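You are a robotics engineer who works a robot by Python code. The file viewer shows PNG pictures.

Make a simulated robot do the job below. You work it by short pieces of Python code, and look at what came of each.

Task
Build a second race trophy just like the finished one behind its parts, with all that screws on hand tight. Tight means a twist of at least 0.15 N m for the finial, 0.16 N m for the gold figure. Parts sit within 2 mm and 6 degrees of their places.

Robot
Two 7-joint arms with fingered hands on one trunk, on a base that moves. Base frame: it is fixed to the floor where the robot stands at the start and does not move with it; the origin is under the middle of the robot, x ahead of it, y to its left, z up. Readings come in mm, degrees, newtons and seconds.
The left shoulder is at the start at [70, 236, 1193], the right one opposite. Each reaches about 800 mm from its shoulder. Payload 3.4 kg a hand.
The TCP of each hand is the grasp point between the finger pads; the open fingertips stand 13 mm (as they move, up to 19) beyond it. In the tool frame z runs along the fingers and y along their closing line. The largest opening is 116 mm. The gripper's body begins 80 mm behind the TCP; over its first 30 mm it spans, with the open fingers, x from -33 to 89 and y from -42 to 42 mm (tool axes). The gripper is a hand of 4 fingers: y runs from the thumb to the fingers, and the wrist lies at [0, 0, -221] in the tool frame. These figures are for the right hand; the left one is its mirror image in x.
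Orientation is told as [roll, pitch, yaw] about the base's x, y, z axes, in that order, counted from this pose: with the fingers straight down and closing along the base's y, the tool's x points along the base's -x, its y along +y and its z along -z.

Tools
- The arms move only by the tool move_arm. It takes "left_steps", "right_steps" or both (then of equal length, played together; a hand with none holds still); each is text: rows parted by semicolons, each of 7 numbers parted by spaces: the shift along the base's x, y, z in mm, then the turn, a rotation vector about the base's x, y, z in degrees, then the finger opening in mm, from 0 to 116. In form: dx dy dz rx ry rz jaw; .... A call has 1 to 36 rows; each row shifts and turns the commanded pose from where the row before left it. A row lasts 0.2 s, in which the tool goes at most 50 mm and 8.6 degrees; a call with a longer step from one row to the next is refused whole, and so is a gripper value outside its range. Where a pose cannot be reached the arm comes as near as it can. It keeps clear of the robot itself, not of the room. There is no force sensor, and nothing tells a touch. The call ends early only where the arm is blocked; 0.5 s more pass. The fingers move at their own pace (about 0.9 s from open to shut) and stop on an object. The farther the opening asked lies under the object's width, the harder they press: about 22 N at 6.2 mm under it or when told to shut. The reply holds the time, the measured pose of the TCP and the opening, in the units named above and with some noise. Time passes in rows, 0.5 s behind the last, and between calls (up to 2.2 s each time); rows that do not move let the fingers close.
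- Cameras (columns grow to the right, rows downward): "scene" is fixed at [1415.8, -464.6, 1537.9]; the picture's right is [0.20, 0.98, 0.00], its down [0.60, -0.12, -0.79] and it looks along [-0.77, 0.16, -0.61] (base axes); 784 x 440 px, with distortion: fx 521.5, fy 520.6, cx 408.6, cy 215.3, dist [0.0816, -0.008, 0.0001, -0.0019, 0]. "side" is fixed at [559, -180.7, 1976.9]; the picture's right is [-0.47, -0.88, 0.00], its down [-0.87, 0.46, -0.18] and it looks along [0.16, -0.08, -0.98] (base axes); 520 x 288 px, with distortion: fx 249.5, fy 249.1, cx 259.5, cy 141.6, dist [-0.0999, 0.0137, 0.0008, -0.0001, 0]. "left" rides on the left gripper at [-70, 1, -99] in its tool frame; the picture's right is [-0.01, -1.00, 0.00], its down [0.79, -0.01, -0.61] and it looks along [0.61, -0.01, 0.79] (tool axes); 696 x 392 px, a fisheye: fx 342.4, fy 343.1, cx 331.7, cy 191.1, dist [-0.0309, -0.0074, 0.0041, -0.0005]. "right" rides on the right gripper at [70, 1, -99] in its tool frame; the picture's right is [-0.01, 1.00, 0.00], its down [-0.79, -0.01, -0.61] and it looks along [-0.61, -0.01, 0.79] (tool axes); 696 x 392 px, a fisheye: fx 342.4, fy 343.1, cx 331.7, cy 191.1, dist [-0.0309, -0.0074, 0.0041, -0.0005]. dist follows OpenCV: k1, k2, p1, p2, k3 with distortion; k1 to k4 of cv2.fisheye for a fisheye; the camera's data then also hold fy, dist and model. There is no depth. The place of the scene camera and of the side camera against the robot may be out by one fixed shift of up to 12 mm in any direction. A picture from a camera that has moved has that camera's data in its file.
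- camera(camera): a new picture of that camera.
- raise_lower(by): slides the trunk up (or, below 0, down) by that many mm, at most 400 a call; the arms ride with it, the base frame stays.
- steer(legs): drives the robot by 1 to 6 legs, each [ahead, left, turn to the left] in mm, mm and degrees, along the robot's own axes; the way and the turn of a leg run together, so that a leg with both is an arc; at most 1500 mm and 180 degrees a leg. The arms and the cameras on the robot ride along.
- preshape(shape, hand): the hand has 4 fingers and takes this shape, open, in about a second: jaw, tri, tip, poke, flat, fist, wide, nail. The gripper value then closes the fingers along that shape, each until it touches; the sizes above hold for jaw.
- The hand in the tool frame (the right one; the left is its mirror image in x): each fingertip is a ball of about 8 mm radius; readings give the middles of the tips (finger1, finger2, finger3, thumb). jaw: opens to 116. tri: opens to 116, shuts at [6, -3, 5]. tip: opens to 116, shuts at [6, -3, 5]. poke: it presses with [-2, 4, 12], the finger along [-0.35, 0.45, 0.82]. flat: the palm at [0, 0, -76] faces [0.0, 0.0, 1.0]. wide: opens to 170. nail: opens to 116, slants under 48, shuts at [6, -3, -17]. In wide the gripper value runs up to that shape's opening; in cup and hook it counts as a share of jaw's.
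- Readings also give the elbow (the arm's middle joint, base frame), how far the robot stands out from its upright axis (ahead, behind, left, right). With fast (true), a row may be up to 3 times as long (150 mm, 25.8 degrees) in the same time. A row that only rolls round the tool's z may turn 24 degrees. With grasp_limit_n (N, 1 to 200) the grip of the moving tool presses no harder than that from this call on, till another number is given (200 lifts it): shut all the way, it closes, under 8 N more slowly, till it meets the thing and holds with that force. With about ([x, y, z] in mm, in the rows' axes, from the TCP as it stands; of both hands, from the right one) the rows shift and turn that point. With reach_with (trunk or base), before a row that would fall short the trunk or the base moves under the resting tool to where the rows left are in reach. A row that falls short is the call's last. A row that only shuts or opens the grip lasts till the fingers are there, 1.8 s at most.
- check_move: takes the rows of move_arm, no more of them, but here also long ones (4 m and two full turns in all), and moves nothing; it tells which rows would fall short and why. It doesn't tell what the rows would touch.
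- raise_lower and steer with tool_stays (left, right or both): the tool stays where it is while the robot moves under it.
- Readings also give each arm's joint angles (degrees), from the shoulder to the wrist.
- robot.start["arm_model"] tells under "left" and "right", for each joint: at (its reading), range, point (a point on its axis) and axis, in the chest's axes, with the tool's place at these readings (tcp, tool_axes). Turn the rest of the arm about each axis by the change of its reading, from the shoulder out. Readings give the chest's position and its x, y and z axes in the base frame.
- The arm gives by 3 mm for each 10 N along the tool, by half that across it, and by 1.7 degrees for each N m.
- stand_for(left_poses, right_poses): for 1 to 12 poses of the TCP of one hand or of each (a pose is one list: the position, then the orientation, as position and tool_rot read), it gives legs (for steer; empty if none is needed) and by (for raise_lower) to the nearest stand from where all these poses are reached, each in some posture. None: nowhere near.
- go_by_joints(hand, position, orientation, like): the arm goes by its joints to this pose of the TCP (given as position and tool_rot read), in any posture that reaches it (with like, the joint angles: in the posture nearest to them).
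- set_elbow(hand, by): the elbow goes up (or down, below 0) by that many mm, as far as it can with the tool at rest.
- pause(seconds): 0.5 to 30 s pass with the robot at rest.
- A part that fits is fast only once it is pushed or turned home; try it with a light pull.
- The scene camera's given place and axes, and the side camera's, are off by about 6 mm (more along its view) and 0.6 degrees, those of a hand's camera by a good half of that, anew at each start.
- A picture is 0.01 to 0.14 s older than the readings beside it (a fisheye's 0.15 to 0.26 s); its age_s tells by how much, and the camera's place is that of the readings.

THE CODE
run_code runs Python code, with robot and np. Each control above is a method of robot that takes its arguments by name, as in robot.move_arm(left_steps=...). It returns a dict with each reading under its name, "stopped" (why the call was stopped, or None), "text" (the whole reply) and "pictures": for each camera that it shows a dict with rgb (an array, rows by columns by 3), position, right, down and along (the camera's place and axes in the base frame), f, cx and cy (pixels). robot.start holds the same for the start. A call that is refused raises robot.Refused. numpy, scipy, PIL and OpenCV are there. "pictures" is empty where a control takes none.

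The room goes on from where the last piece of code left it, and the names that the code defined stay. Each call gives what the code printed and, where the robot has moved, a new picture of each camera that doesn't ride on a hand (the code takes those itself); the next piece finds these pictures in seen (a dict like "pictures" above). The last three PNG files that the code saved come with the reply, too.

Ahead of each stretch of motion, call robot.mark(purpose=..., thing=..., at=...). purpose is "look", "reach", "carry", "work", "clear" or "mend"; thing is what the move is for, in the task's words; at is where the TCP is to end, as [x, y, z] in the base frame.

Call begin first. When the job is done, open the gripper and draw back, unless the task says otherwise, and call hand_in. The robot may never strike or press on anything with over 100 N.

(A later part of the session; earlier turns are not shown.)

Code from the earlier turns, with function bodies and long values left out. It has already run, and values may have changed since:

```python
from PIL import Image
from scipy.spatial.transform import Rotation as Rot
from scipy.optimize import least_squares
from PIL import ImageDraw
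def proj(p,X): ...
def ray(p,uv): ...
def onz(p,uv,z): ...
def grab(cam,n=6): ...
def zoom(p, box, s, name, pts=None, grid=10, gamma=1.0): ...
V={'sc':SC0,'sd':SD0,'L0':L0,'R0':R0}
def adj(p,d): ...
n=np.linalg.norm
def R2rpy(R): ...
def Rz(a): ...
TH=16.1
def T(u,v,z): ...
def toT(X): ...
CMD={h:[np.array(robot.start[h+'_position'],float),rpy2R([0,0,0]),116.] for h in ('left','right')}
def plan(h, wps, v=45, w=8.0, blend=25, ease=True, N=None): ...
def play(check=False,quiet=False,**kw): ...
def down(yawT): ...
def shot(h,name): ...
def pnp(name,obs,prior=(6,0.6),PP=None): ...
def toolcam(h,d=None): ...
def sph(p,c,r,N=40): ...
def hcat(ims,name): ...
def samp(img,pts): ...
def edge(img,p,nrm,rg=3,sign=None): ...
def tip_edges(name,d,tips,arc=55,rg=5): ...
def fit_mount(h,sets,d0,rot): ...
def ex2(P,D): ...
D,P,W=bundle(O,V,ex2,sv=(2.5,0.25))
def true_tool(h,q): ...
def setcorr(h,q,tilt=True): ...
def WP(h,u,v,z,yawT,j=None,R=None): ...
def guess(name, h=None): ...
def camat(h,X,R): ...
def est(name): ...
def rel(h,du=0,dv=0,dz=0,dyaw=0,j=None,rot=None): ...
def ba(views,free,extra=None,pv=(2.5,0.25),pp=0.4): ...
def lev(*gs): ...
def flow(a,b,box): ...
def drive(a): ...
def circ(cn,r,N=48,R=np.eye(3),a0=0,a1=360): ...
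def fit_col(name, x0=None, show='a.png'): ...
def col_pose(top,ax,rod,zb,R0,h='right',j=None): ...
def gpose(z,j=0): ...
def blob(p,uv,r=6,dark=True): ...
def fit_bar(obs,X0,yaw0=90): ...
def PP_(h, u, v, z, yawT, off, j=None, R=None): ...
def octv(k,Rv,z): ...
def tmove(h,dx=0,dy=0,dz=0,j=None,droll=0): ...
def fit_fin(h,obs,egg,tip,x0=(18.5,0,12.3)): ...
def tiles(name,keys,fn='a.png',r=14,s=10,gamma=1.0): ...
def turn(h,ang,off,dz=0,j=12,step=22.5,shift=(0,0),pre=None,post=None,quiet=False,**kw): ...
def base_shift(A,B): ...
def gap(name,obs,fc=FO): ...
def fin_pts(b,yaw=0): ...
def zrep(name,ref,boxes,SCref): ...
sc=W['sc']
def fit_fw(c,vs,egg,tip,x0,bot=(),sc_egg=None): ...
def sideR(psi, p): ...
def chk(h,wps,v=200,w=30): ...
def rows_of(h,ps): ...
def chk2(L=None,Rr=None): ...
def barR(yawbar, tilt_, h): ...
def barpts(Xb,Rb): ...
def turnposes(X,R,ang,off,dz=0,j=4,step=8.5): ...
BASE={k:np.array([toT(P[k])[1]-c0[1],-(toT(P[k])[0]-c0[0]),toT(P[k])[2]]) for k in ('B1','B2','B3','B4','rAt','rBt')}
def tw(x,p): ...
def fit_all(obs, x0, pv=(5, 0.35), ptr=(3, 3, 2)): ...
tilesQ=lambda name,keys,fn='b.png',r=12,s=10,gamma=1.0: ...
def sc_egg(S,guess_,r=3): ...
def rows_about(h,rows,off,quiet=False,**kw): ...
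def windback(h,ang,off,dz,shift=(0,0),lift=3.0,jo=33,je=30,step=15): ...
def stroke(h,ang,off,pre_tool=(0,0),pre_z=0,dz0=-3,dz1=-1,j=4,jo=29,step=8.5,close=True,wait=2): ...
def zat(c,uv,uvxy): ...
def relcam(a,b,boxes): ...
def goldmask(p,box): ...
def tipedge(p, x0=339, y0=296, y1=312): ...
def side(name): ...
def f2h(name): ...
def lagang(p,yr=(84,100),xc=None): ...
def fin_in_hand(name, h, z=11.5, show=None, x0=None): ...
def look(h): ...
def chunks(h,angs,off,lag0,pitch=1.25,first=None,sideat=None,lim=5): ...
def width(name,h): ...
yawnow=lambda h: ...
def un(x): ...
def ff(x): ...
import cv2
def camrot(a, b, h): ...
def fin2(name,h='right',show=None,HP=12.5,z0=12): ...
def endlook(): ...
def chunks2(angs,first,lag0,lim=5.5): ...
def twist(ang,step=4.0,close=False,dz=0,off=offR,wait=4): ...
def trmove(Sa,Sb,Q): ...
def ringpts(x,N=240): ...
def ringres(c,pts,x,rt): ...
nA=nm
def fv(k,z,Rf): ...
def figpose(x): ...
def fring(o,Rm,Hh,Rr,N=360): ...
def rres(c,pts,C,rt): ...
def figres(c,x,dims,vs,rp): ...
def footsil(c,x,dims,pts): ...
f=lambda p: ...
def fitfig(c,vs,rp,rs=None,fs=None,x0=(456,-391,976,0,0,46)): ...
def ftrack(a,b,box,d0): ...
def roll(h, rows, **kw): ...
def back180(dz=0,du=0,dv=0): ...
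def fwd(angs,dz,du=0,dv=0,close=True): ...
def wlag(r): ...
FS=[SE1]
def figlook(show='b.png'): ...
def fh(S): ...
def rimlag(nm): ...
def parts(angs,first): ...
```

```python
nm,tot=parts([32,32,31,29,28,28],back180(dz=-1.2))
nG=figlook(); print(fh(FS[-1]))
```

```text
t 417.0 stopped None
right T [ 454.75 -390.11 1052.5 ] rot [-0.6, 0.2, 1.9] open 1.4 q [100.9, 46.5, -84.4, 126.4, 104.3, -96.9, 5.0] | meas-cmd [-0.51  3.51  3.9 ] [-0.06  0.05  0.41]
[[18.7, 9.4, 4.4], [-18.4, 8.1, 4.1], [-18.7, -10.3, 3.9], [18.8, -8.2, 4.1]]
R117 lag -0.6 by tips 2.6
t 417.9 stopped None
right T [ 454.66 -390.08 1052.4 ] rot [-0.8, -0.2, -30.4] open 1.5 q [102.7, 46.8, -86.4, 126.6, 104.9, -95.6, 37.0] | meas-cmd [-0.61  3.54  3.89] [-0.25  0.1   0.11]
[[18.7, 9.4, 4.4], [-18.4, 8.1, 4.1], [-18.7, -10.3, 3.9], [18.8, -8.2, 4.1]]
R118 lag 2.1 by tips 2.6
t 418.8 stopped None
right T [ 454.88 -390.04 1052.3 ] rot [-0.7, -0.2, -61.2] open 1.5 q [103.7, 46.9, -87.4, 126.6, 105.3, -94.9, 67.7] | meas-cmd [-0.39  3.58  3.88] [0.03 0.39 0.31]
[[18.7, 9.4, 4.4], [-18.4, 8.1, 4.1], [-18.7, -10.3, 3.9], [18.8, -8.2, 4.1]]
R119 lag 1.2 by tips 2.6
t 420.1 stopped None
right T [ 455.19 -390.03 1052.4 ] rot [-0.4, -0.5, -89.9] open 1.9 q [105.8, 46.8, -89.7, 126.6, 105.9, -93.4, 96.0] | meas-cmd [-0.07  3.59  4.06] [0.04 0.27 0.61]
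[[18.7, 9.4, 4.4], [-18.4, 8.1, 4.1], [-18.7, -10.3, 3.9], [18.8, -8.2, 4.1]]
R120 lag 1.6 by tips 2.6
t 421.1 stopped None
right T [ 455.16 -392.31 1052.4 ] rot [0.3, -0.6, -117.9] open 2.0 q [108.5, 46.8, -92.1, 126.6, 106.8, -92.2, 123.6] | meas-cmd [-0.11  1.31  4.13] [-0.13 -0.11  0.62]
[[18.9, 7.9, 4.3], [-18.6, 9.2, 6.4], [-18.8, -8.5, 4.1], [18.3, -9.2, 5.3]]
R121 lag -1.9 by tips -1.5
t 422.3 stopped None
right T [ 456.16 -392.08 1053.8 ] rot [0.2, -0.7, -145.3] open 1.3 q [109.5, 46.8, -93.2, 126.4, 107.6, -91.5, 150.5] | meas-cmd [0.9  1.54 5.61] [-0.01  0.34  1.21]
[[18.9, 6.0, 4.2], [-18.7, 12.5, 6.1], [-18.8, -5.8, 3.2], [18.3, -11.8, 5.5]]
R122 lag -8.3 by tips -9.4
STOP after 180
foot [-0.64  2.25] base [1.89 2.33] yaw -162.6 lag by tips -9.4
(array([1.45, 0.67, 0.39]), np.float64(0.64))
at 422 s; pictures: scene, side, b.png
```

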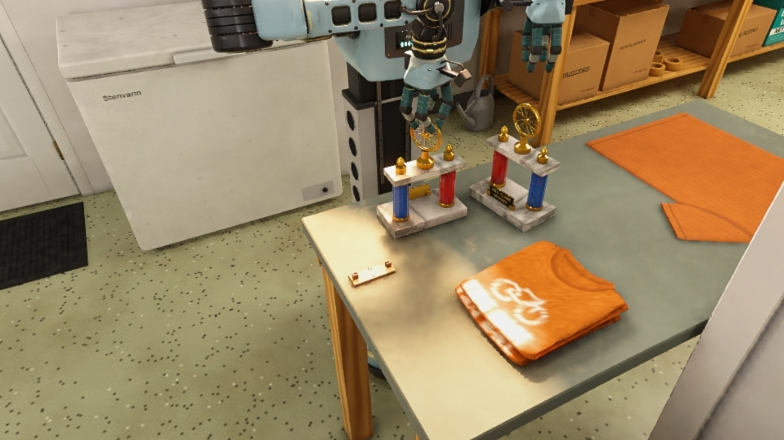

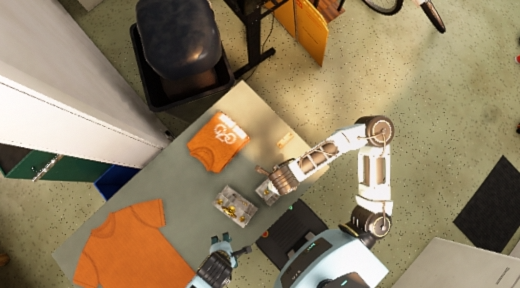

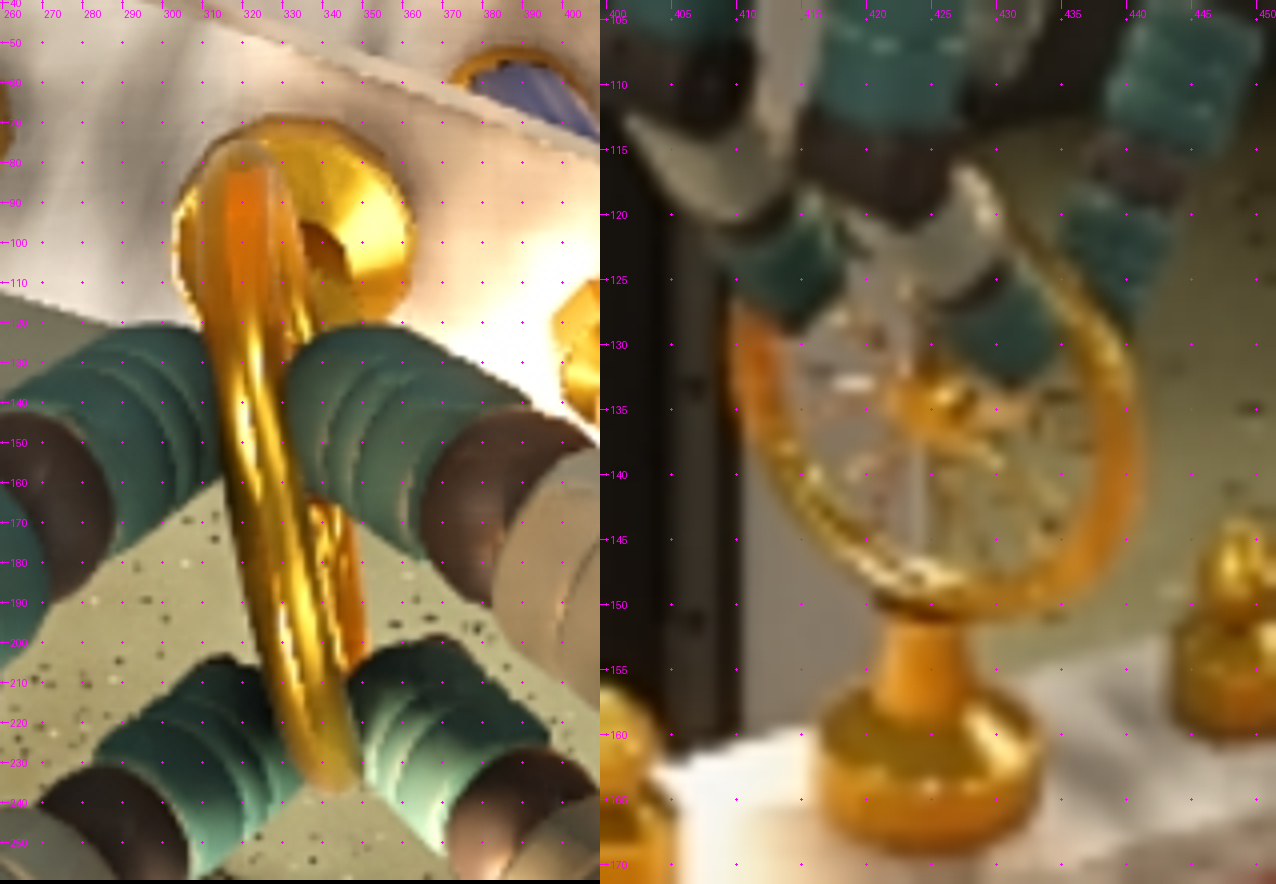

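```python
def farrot(a,b):
    A=cv2.cvtColor(V[a]['rgb'],cv2.COLOR_RGB2GRAY); B=cv2.cvtColor(V[b]['rgb'],cv2.COLOR_RGB2GRAY)
    m=np.full(A.shape,255,np.uint8); m[100:,130:540]=0; m[360:]=0; m[:8]=0
    p=cv2.goodFeaturesToTrack(A,400,0.005,6,mask=m); q,st,e=cv2.calcOpticalFlowPyrLK(A,B,p,None,winSize=(15,15),maxLevel=2)
    p=p[st[:,0]==1,0]; q=q[st[:,0]==1,0]; c=V[a]; Xs=[];keep=[]
    for i,uv in enumerate(p):
        if n(uv-[332,191])>345: continue
        Xp=onz(c,uv.astype(float),819.1); t=toT(Xp); r_=ray(c,uv.astype(float))
        if r_[2]>=0: Xp=c['position']+r_*2000
        elif not(330<t[0]<926 and t[1]>-628): Xp=c['position']+r_*min(2500,-c['position'][2]/r_[2])
        elif t[0]<620 and -520<t[1]<-60: continue
        Xs.append(Xp); keep.append(i)
    Xs=np.array(Xs); q=q[keep]; s=least_squares(lambda x:np.r_[((proj(adj(c,x),Xs)-q)/0.2).ravel(),x[:3]/3],np.zeros(6),loss='cauchy')
    X0,R0=true_tool('right',c); X1,R1=true_tool('right',adj(c,s.x)); print(a,b,len(Xs),'shift',toT(X1-X0).round(1),'rot',toT(np.degrees(Rot.from_matrix(R1@R0.T).as_rotvec())).round(2),'res',round(0.2*np.median(abs(s.fun)),2))
for i in range(6): farrot('R%d'%(110+i),'R%d'%(117+i))
ims=[zoom(V['R%d'%k],(230,20,440,260),2,None,grid=50) for k in (112,113,114,115,119,120,121,122)]
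o=Image.new('RGB',(420*4,480*2))
for i,im in enumerate(ims): o.paste(im,(420*(i%4),480*(i//4)))
o.save('a.png'); zoom(FS[-1],(365,100,570,250),7,'b.png')
```

```text
R110 R117 315 shift [ 0.9  0.9 -2.9] rot [-0.    0.03 -0.09] res 0.08
R111 R118 279 shift [ 1.6 -0.6 -3.2] rot [0.07 0.23 2.05] res 1.98
R112 R119 316 shift [ 0.9 -0.8 -2. ] rot [ 0.12 -0.06  1.28] res 0.09
R113 R120 286 shift [ 0.4 -0.8 -1.5] rot [ 0.32 -0.1  -1.7 ] res 0.12
R114 R121 309 shift [-0.2 -1.9 -1.2] rot [0.01 0.16 0.39] res 0.08
R115 R122 296 shift [-0.5 -0.8 -0.2] rot [ 0.19 -0.24  0.78] res 0.08
at 422 s; pictures: a.png, b.png
```

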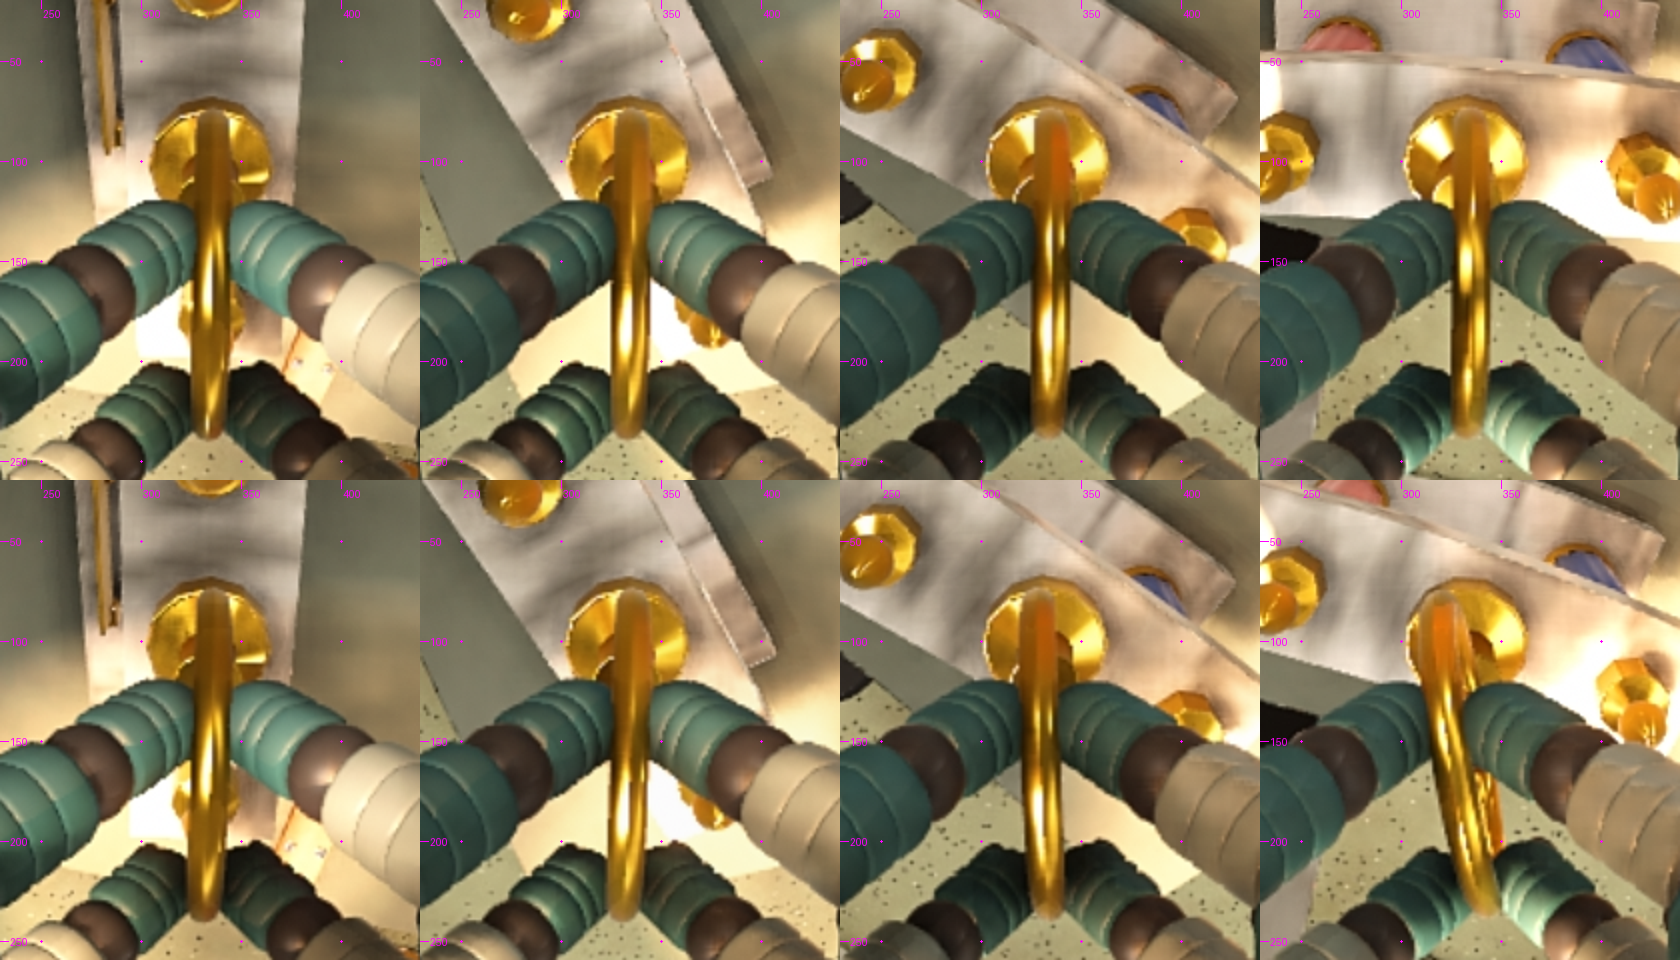

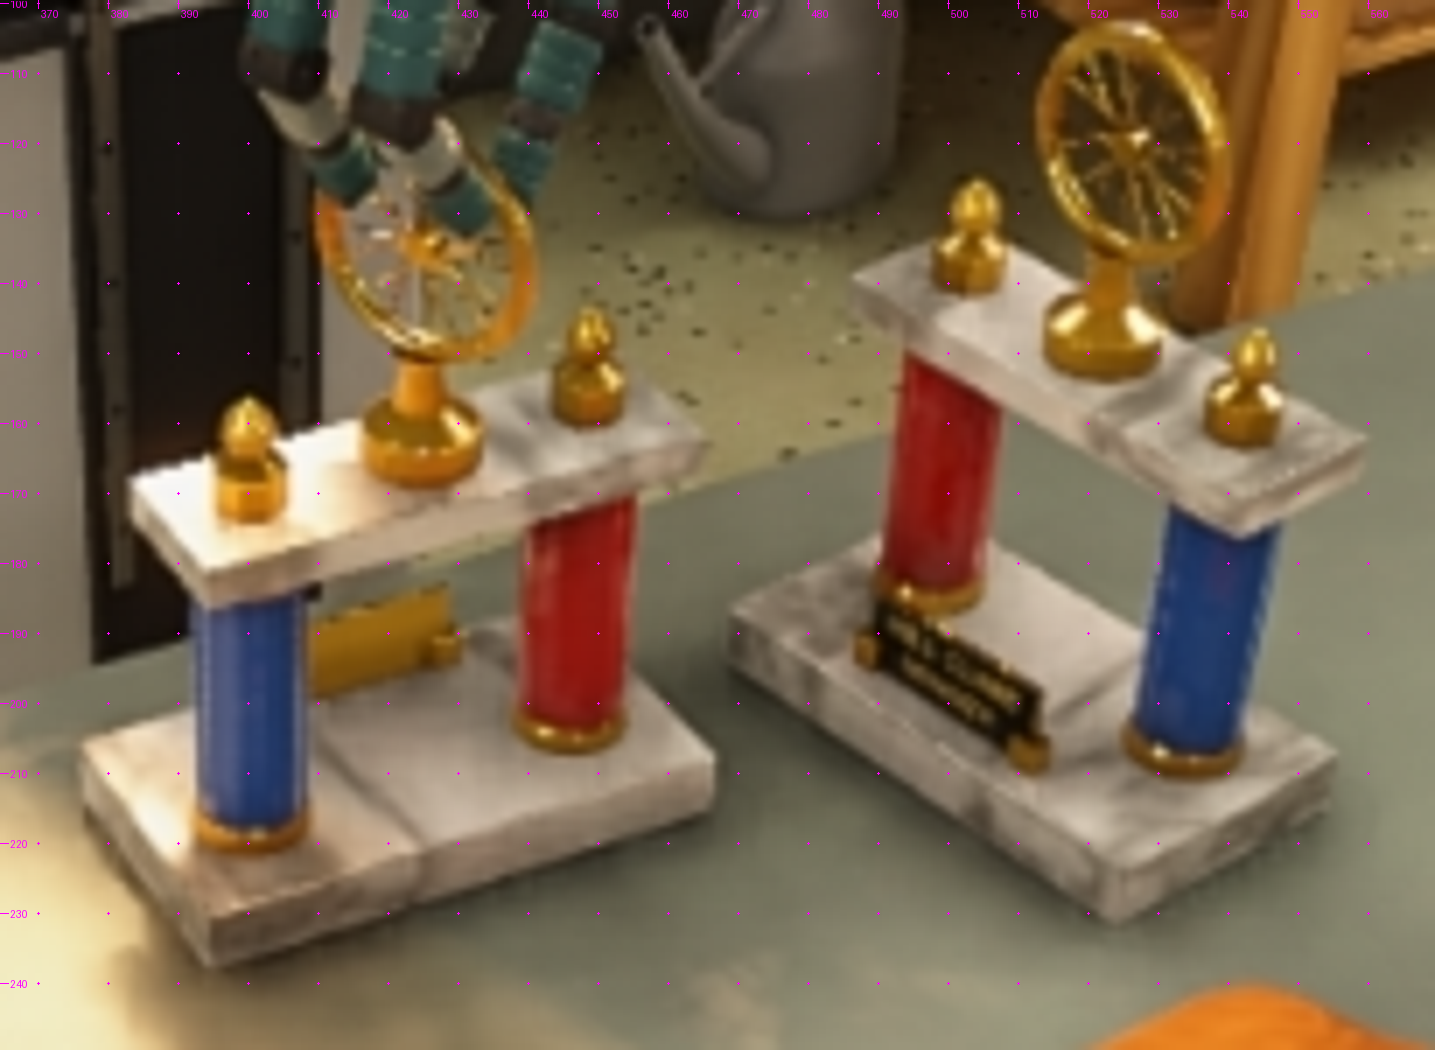

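```python
nT='R122'
wps=[rel('right',dz=55,j=44),rel('right',du=-20,dv=-50,dz=75,dyaw=14,j=44),rel('right',du=-55,dv=-130,dz=75,dyaw=42,j=44)]
X,R,_=CMD['right']
Rp=[(X,R,44)]+plan('right',wps,v=32,blend=12); Rp=[(a,b,44) for a,b,_ in Rp]
play(right=Rp,check=True)
robot.mark(purpose='clear',thing='gold figure',at=[float(a) for a in Rp[-1][0]])
r=play(right=Rp,grasp_limit_n=200)
SZ=grab('scene',12); zoom(SZ,(365,95,570,250),7,'a.png')
nZ=look('right'); Image.fromarray(V[nZ]['rgb']).resize((1392,784),Image.BICUBIC).save('b.png')
nL=look('left'); Image.fromarray(V[nL]['rgb']).resize((1392,784),Image.BICUBIC).save('c.png')
```

```text
10 rows: every row is in reach
right fingertips at the last pose, as now bent (base frame): [[540.0, -373.0, 1123.0], [536.0, -411.0, 1122.0], [519.0, -407.0, 1124.0], [522.0, -370.0, 1121.0]]
t 426.3 stopped None
right T [ 400.84 -520.27 1128.9 ] rot [0.5, -0.6, -104.1] open 42.8 q [114.3, 76.1, -78.5, 135.2, 119.9, -110.1, 94.9] | meas-cmd [0.58 3.35 5.71] [-0.21 -0.07  0.42]
at 426 s; pictures: scene, side, a.png, b.png, c.png
```

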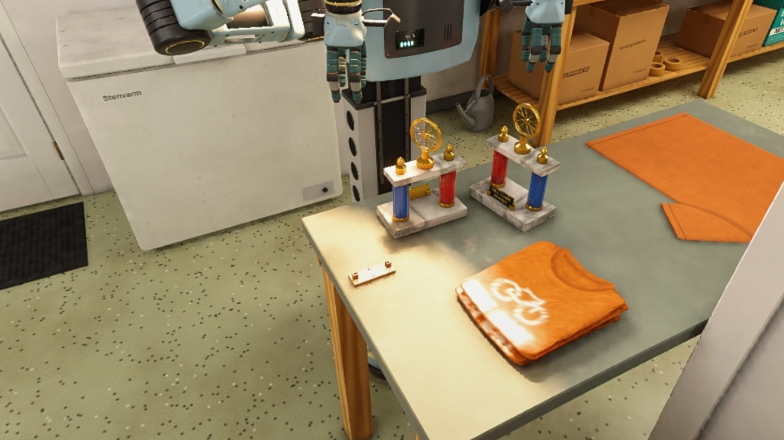

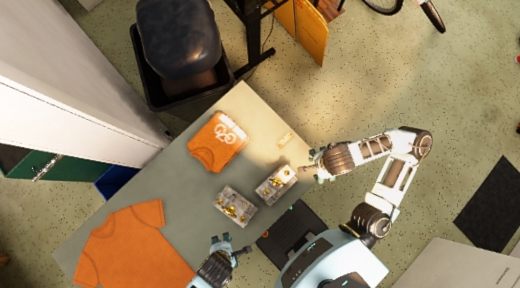

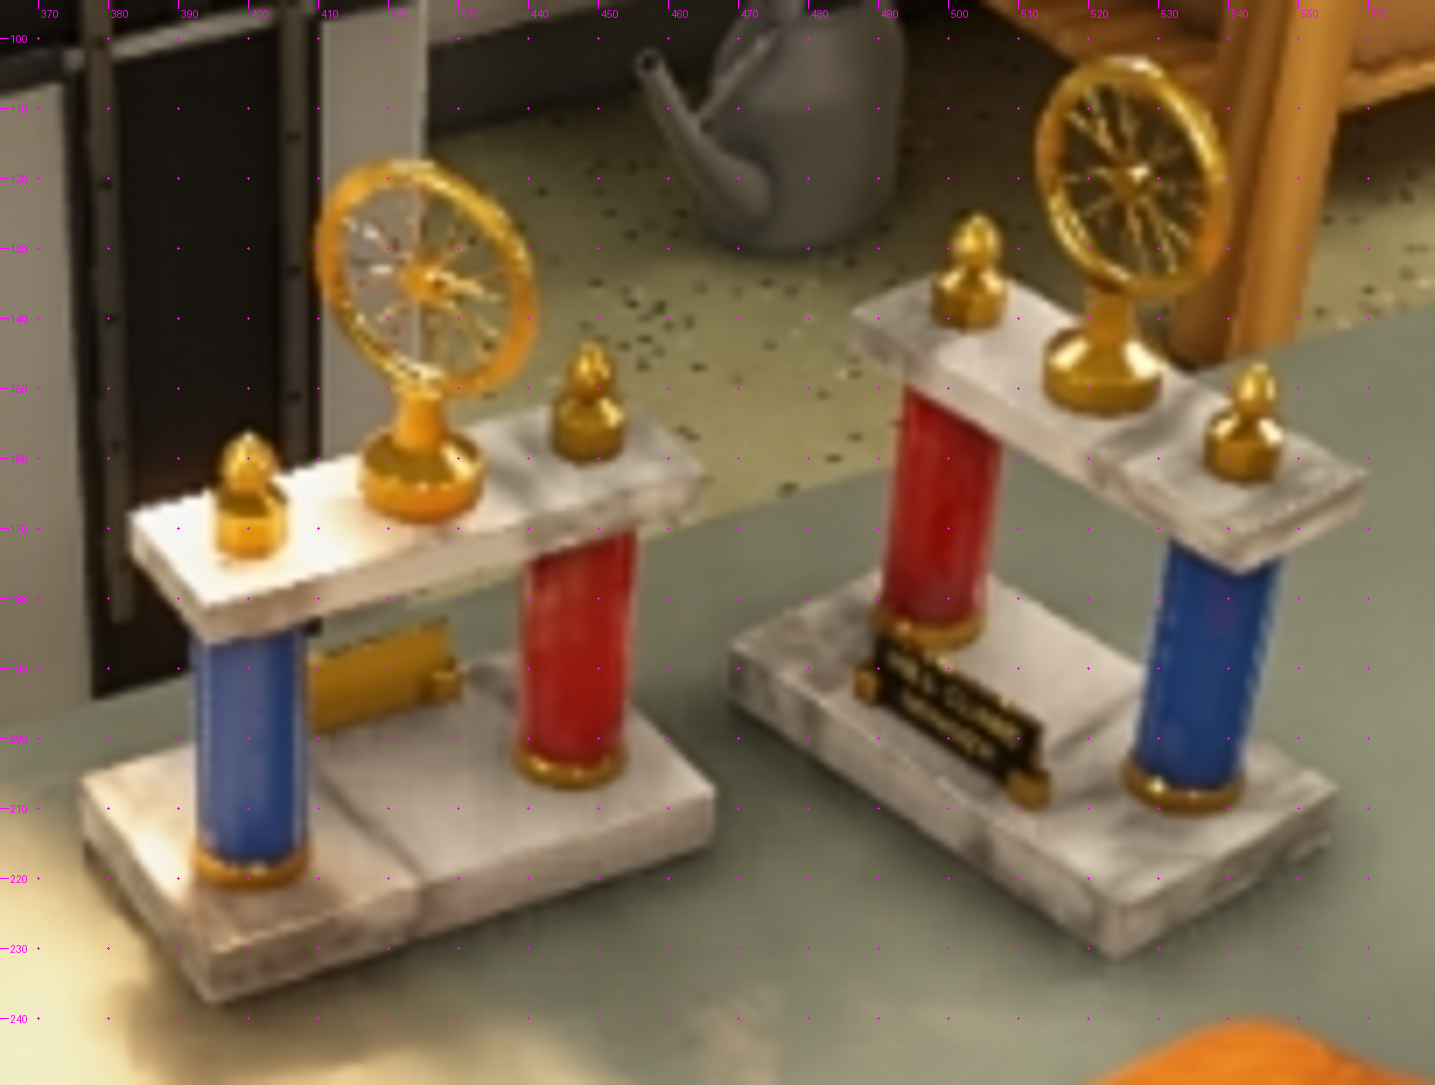

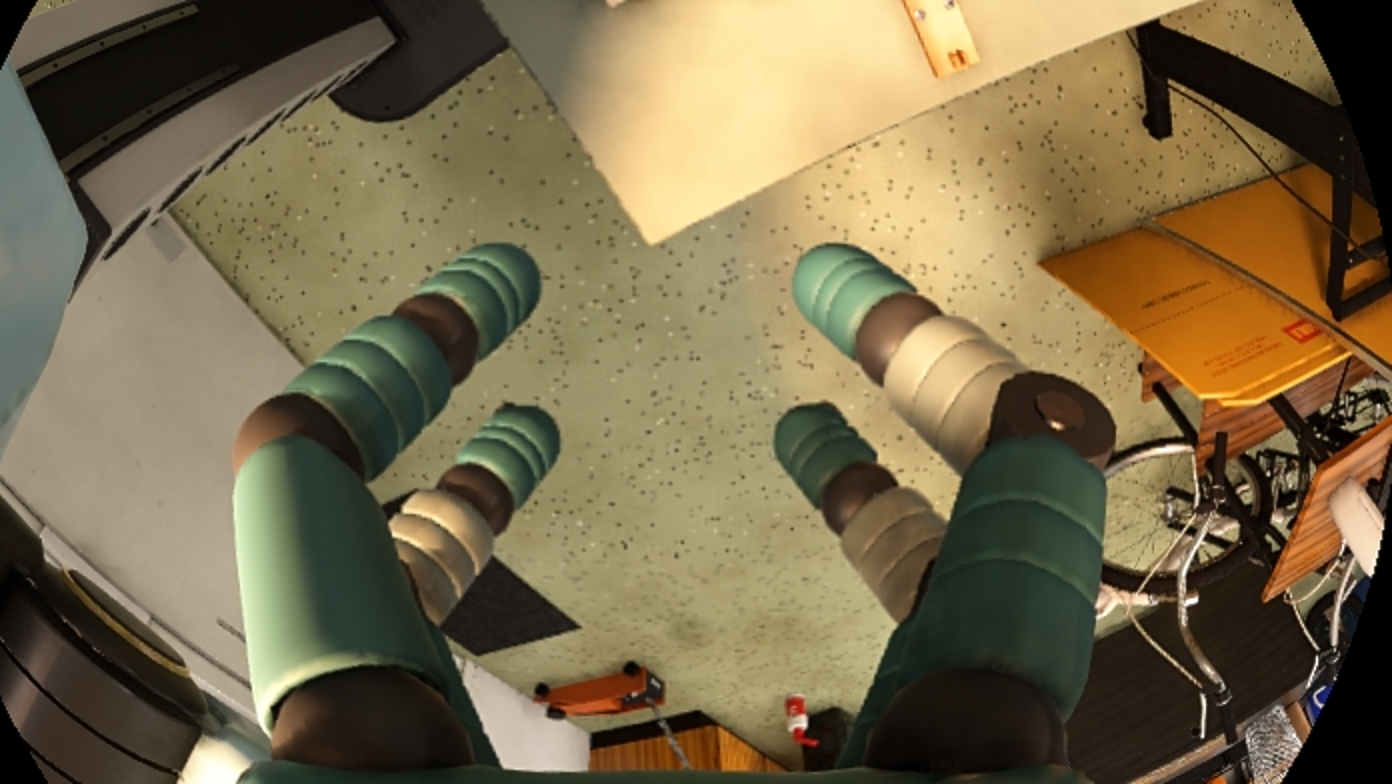

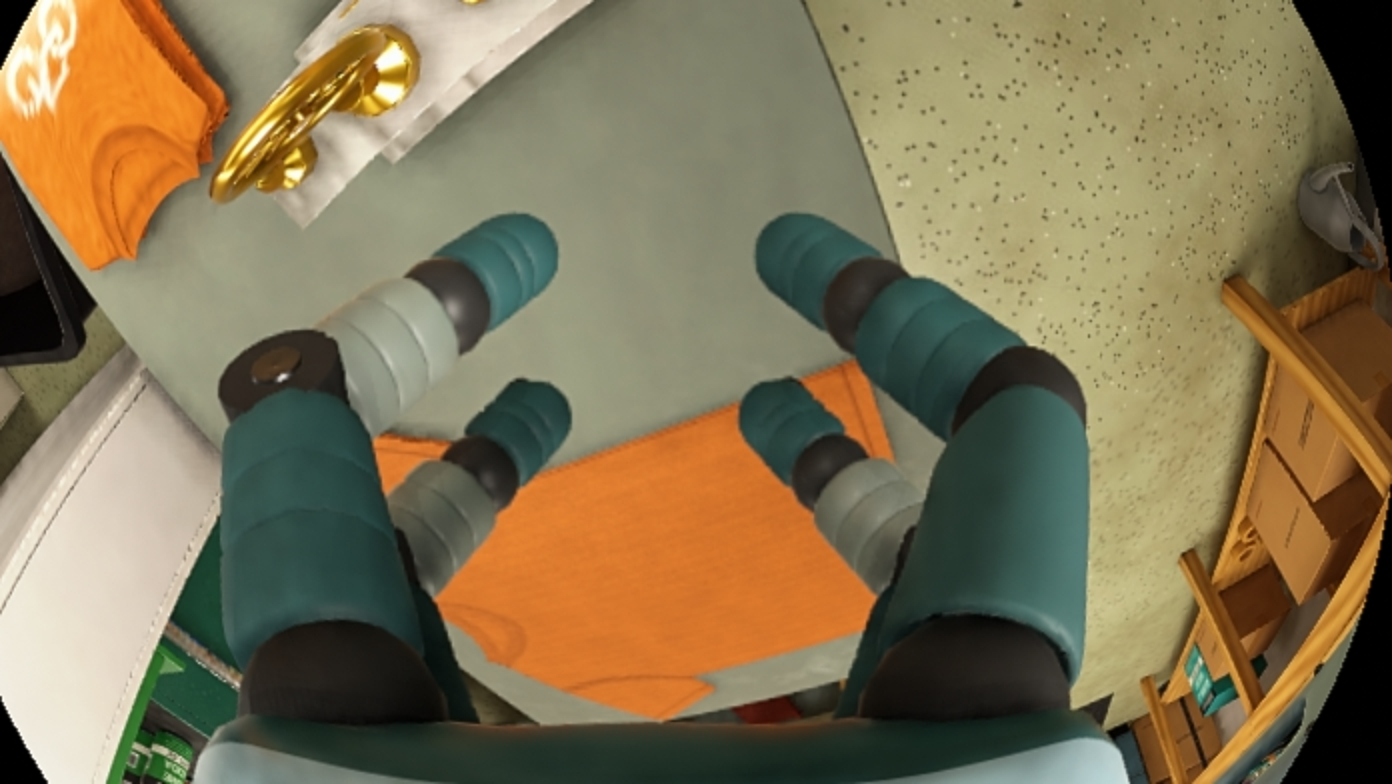

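```python
xZ,QZ=fit_all({'sc':{'B1':(376,206.3),'B4':(394.7,230.3),'B3':(466.7,207.7),'c-+':(382.7,168),'c--':(394,180.8)}},np.array([456,-392,88.]),ptr=(5,5,5))
st0=np.array([toT(P[k]) for k in ('B1','B2','B3','B4')]); print('start corners',st0.round(0))
c0=np.array([BASE[k][:2] for k in ('B1','B2','B3','B4')])
s=least_squares(lambda x:(np.array([toT(tw(x,BASE[k]))[:2] for k in ('B1','B2','B3','B4')])-st0[:,:2]).ravel(),[450,-390,90]); print('start pose',s.x.round(1))
for k in V:
    if k[0]=='L' and k[1:].isdigit() and 'tcp' in V[k]:
        X,R=V[k]['tcp']; t=V[k].get('tips'); print(k,toT(X).round(0),round(R2rpy(Rz(-TH)@R)[2],1),None if t is None else round(t[0][1]-t[3][1],1))
```

```text
trophy [ 456.44 -392.78   89.16] bar off [-0.36 -0.33 -0.2 ] rodA [ 457.91 -337.55  968.  ] rodB [ 454.96 -447.14  968.  ] stud [ 456.08 -393.11  967.3 ]
sc {'B1': [-0.3, -0.7], 'B4': [-0.0, 0.2], 'B3': [-0.2, 0.1], 'c-+': [0.3, 0.0], 'c--': [0.2, 0.3]}
start corners [[ 395. -493.  842.]
 [ 396. -320.  843.]
 [ 491. -320.  843.]
 [ 490. -492.  842.]]
start pose [ 455.  -406.2   90. ]
L1 [ 444.  106. 1142.] -16.1 106.0
L2 [ 500.  -41. 1143.] -0.0 106.0
L3 [ 503.  -39. 1142.] -0.2 106.0
L4 [455. -44. 878.] -3.5 92.1
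L5 [454. -46. 836.] -3.5 83.3
L6 [456. -45. 833.] -3.4 62.5
L7 [ 457. -407. 1001.] 89.3 62.0
L8 [ 455. -406.  985.] 89.7 62.0
L9 [ 454. -405.  973.] 89.7 62.0
L10 [ 454. -407.  957.] 89.7 62.0
L11 [459.  68. 934.] 154.5 131.7
L12 [474.  59. 858.] 154.5 50.1
L13 [477.  61. 837.] 155.3 48.6
L14 [476.  60. 835.] 155.3 35.0
L15 [476.  60. 834.] 155.3 31.1
L16 [ 420. -370. 1007.] 54.5 30.4
L17 [ 420. -370.  982.] 54.1 29.3
L18 [ 420. -369.  974.] 54.1 29.3
L19 [ 415. -344.  973.] -35.5 29.3
L20 [ 449. -350.  973.] -170.4 30.9
L21 [ 420. -371.  972.] 54.2 46.1
L22 [ 416. -342.  970.] -35.8 31.2
L23 [ 415. -341.  972.] -35.6 31.2
L24 [ 450. -352.  970.] -171.1 31.2
L25 [ 419. -367.  972.] 54.6 45.9
L26 [ 416. -342.  970.] -36.0 31.0
L27 [ 450. -351.  971.] -170.7 31.3
L28 [ 420. -369.  971.] 54.0 46.1
L29 [ 416. -342.  972.] -36.0 30.5
L30 [ 450. -350.  970.] -170.8 29.7
L31 [ 420. -369.  974.] 54.2 47.4
L32 [ 415. -342.  969.] -35.8 30.4
L33 [ 436. -334.  970.] -103.4 30.7
L34 [ 450. -349.  971.] -170.7 31.1
L35 [ 420. -368.  973.] 58.3 46.8
L36 [ 416. -342.  971.] -35.8 31.0
L37 [ 435. -335.  971.] -101.5 31.0
L38 [ 449. -349.  971.] -166.9 31.0
L39 [ 420. -369.  972.] 58.0 46.1
L40 [ 412. -354.  970.] 2.1 31.9
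L41 [ 418. -337.  971.] -53.8 31.9
L42 [ 437. -334.  971.] -109.4 26.5
L43 [ 417. -338.  970.] -50.7 44.7
L44 [ 419. -338.  970.] -50.7 31.1
L45 [ 427. -333.  970.] -80.4 24.5
L46 [ 426. -331.  972.] -80.5 43.3
L47 [ 426. -331.  972.] -80.5 43.3
L48 [ 429. -332.  972.] -80.5 46.8
L49 [ 429. -332.  972.] -80.6 46.8
L50 [ 426. -320.  972.] -76.4 46.8
L51 [ 436. -322.  970.] -106.4 24.5
L52 [ 427. -321.  972.] -80.5 43.8
L53 [ 428. -317.  973.] -80.4 32.8
L54 [ 439. -315.  970.] -102.2 32.2
L55 [ 432. -317.  971.] -89.2 46.1
L56 [ 433. -318.  970.] -86.1 33.1
L57 [ 441. -319.  968.] -104.1 26.2
L58 [ 444. -319.  968.] -115.6 27.1
L59 [ 444. -322.  968.] -116.3 35.4
L60 [ 418. -110. 1109.] -115.8 49.5
at 426 s; pictures: none, as the robot has not moved
```

```python
print({k:toT(P[k]).round(1).tolist() for k in ('M1','M2','M4','Mt1','Mt2','Mt4','mhub')})
MF=T(447,-196,957.3); best=[]
for k in V:
    if k[0] in 'LR' and k[1:].isdigit():
        c=V[k]; uv=proj(c,MF+[0,0,6])[0]; d=n(MF-c['position'])
        if 40<uv[0]<660 and 20<uv[1]<372 and (MF-c['position'])@c['along']>0: best.append((round(d),k,uv.round(0)))
best.sort(key=lambda t:t[0]); print(best[:30])
ims=[]
for d,k,uv in best[:24]:
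    u,v=int(uv[0]),int(uv[1]); im=zoom(V[k],(u-32,v-32,u+32,v+32),4,None,grid=0,gamma=0.8); ImageDraw.Draw(im).text((4,4),k,fill=(255,0,255)); ims.append(im)
o=Image.new('RGB',(256*6,256*4))
for i,im in enumerate(ims): o.paste(im,(256*(i%6),256*(i//6)))
o.save('a.png')
```

```text
{'M1': [426.9, -259.8, 842.5], 'M2': [595.6, -228.3, 842.6], 'M4': [409.4, -166.1, 842.5], 'Mt1': [427.4, -225.6, 957.5], 'Mt2': [583.2, -198.4, 957.6], 'Mt4': [418.5, -174.3, 957.5], 'mhub': [501.7, -185.9, 1027.9]}
[(209, 'L34', array([606., 208.])), (211, 'L27', array([609., 208.])), (211, 'L30', array([605., 207.])), (212, 'L24', array([606., 206.])), (214, 'L20', array([603., 208.])), (214, 'L38', array([595., 221.])), (218, 'L32', array([ 96., 259.])), (218, 'L36', array([ 97., 256.])), (218, 'L54', array([357., 329.])), (219, 'L22', array([ 97., 258.])), (219, 'L23', array([100., 257.])), (219, 'L26', array([101., 259.])), (219, 'L29', array([ 99., 258.])), (219, 'L58', array([412., 327.])), (219, 'L59', array([418., 328.])), (221, 'L57', array([367., 336.])), (222, 'L19', array([ 97., 253.])), (222, 'L50', array([253., 325.])), (222, 'L53', array([267., 325.])), (222, 'L55', array([304., 335.])), (222, 'L56', array([297., 334.])), (224, 'L44', array([151., 297.])), (224, 'L52', array([268., 330.])), (225, 'L43', array([148., 293.])), (225, 'L51', array([369., 333.])), (229, 'L41', array([163., 302.])), (233, 'L46', array([267., 338.])), (233, 'L47', array([267., 338.])), (234, 'L33', array([362., 345.])), (234, 'L45', array([266., 341.]))]
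at 426 s; pictures: a.png
```

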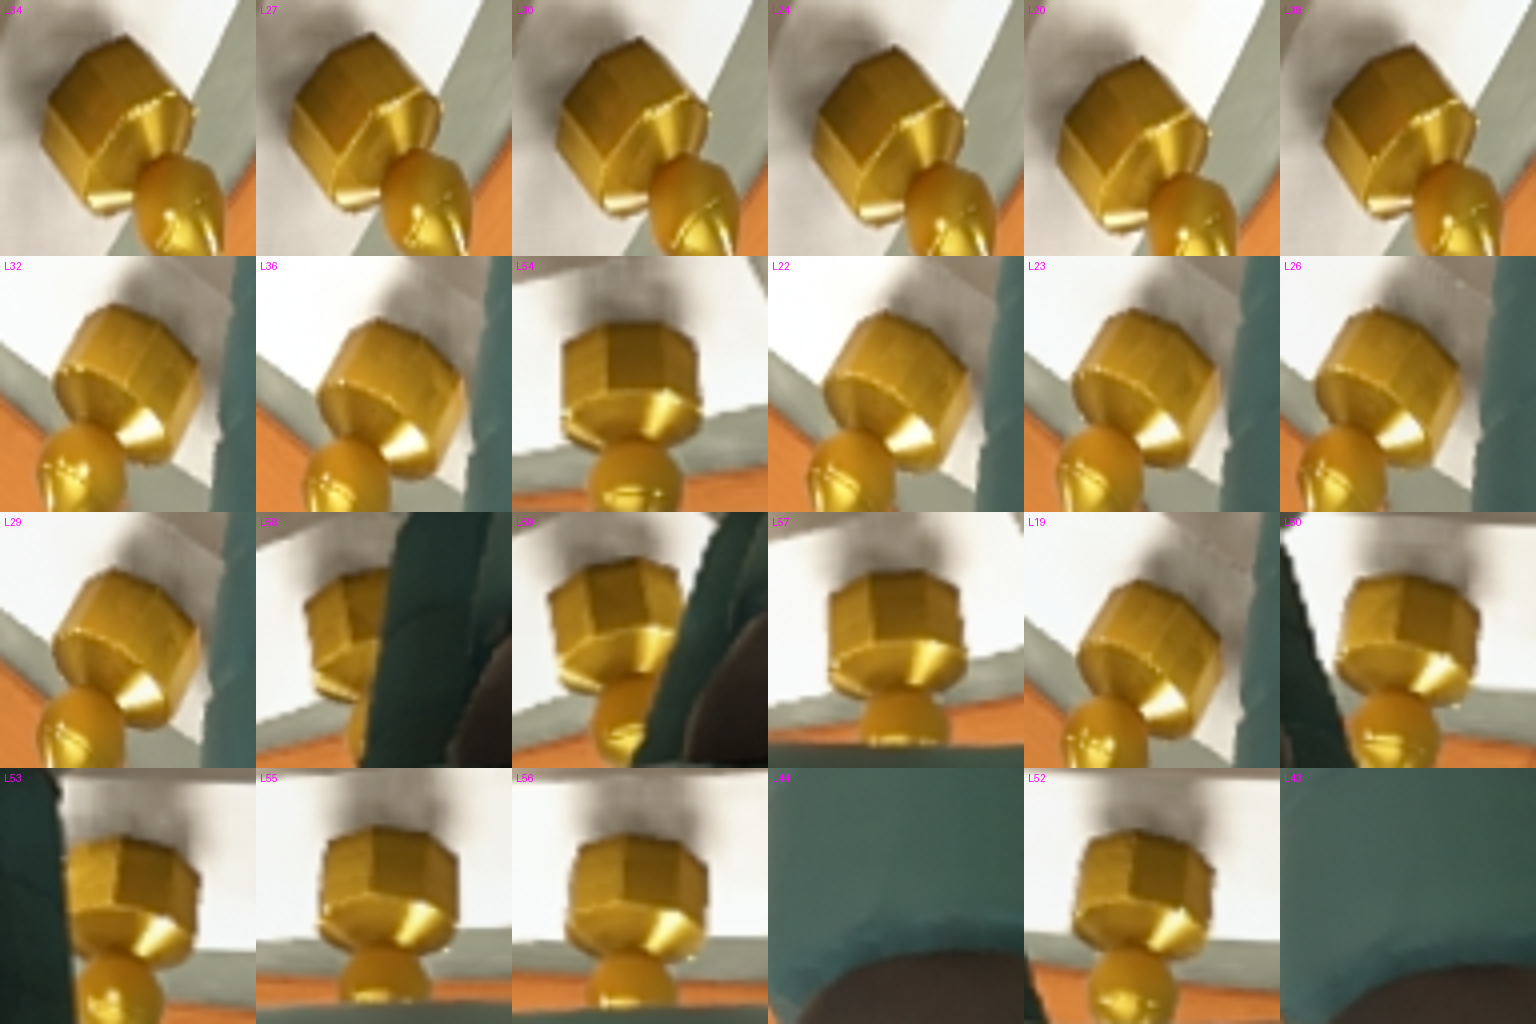

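```python
TZ=xZ[:3]
hb=[]
for nme,uv,xy in (('finial1 tip',(400,156.2),toT(QZ['rBt'])),('finial2 tip',(449,143.2),toT(QZ['rAt'])),('hub',(425,134.6),toT(QZ['st'])),('model finial tip',(504.3,124.8),(447,-196)),('model hub',(526,120.2),(501.7,-185.9))):
    print(nme,np.round(zat(sc,uv,xy[:2]),1))
ptsZ=[(409.3,131),(423,117),(441.5,138),(431,151.7),(413,121.5),(437,125),(414,142),(438.5,148)]
s=least_squares(lambda x:np.r_[ringres(sc,ptsZ,np.r_[x[:4],32.0],3.1)/0.6,(x[:2]-toT(QZ['st'])[:2])/0.7],[456,-393,1028,28]); print('wheel',s.x.round(1),'against the bar',round(s.x[3]-TZ[2],1))
hcat([zoom(SZ,(400,176,440,206),18,None,grid=5),zoom(SZ,(480,180,520,214),16,None,grid=5)],'a.png')
hcat([zoom(V[nA],(490,95,610,160),6,None,gamma=0.8)],'b.png')
S0=robot.start['pictures']['scene']; print('model moved px',flow(S0,SZ,(466,180,482,198)).round(2),flow(S0,SZ,(516,218,534,234)).round(2))
```

```text
finial1 tip [992.1   0.3]
finial2 tip [993.    0.4]
hub [1026.2    0.1]
model finial tip [993.7   1.2]
model hub [1027.3    0.2]
wheel [ 456.7 -392.4 1026.2   31.4] against the bar -57.8
model moved px [-0.19  0.02] [0.02 0.  ]
at 426 s; pictures: a.png, b.png
```

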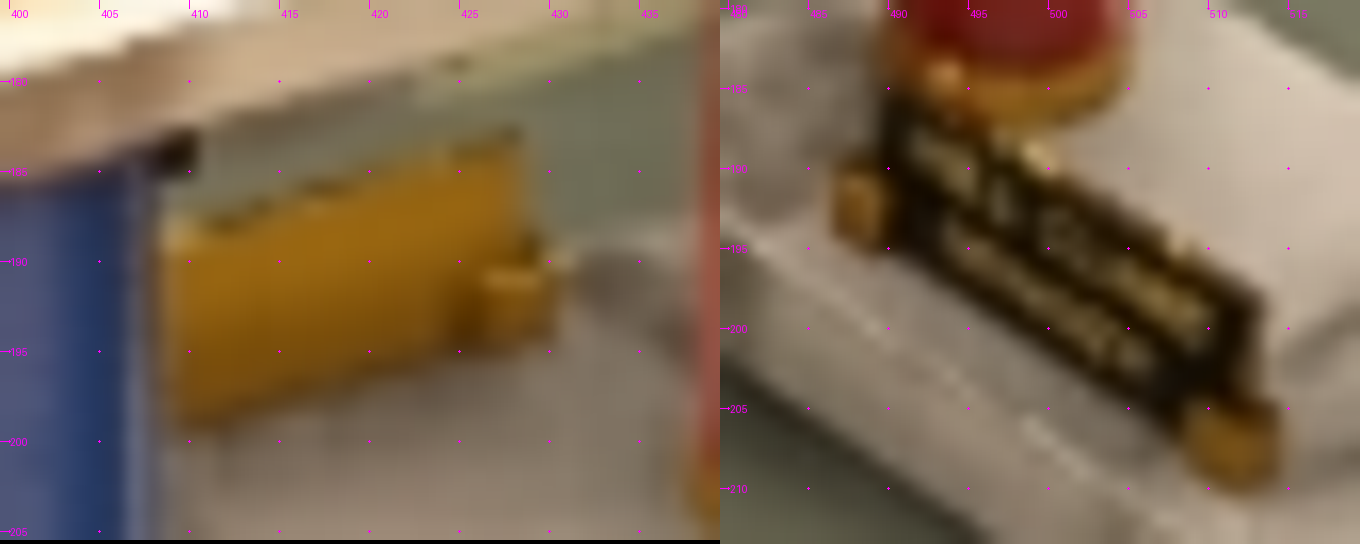

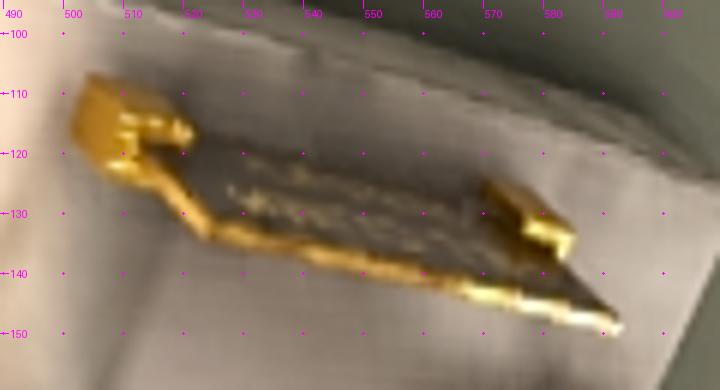

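Request:
hand_in()

```text
Handed in.
```

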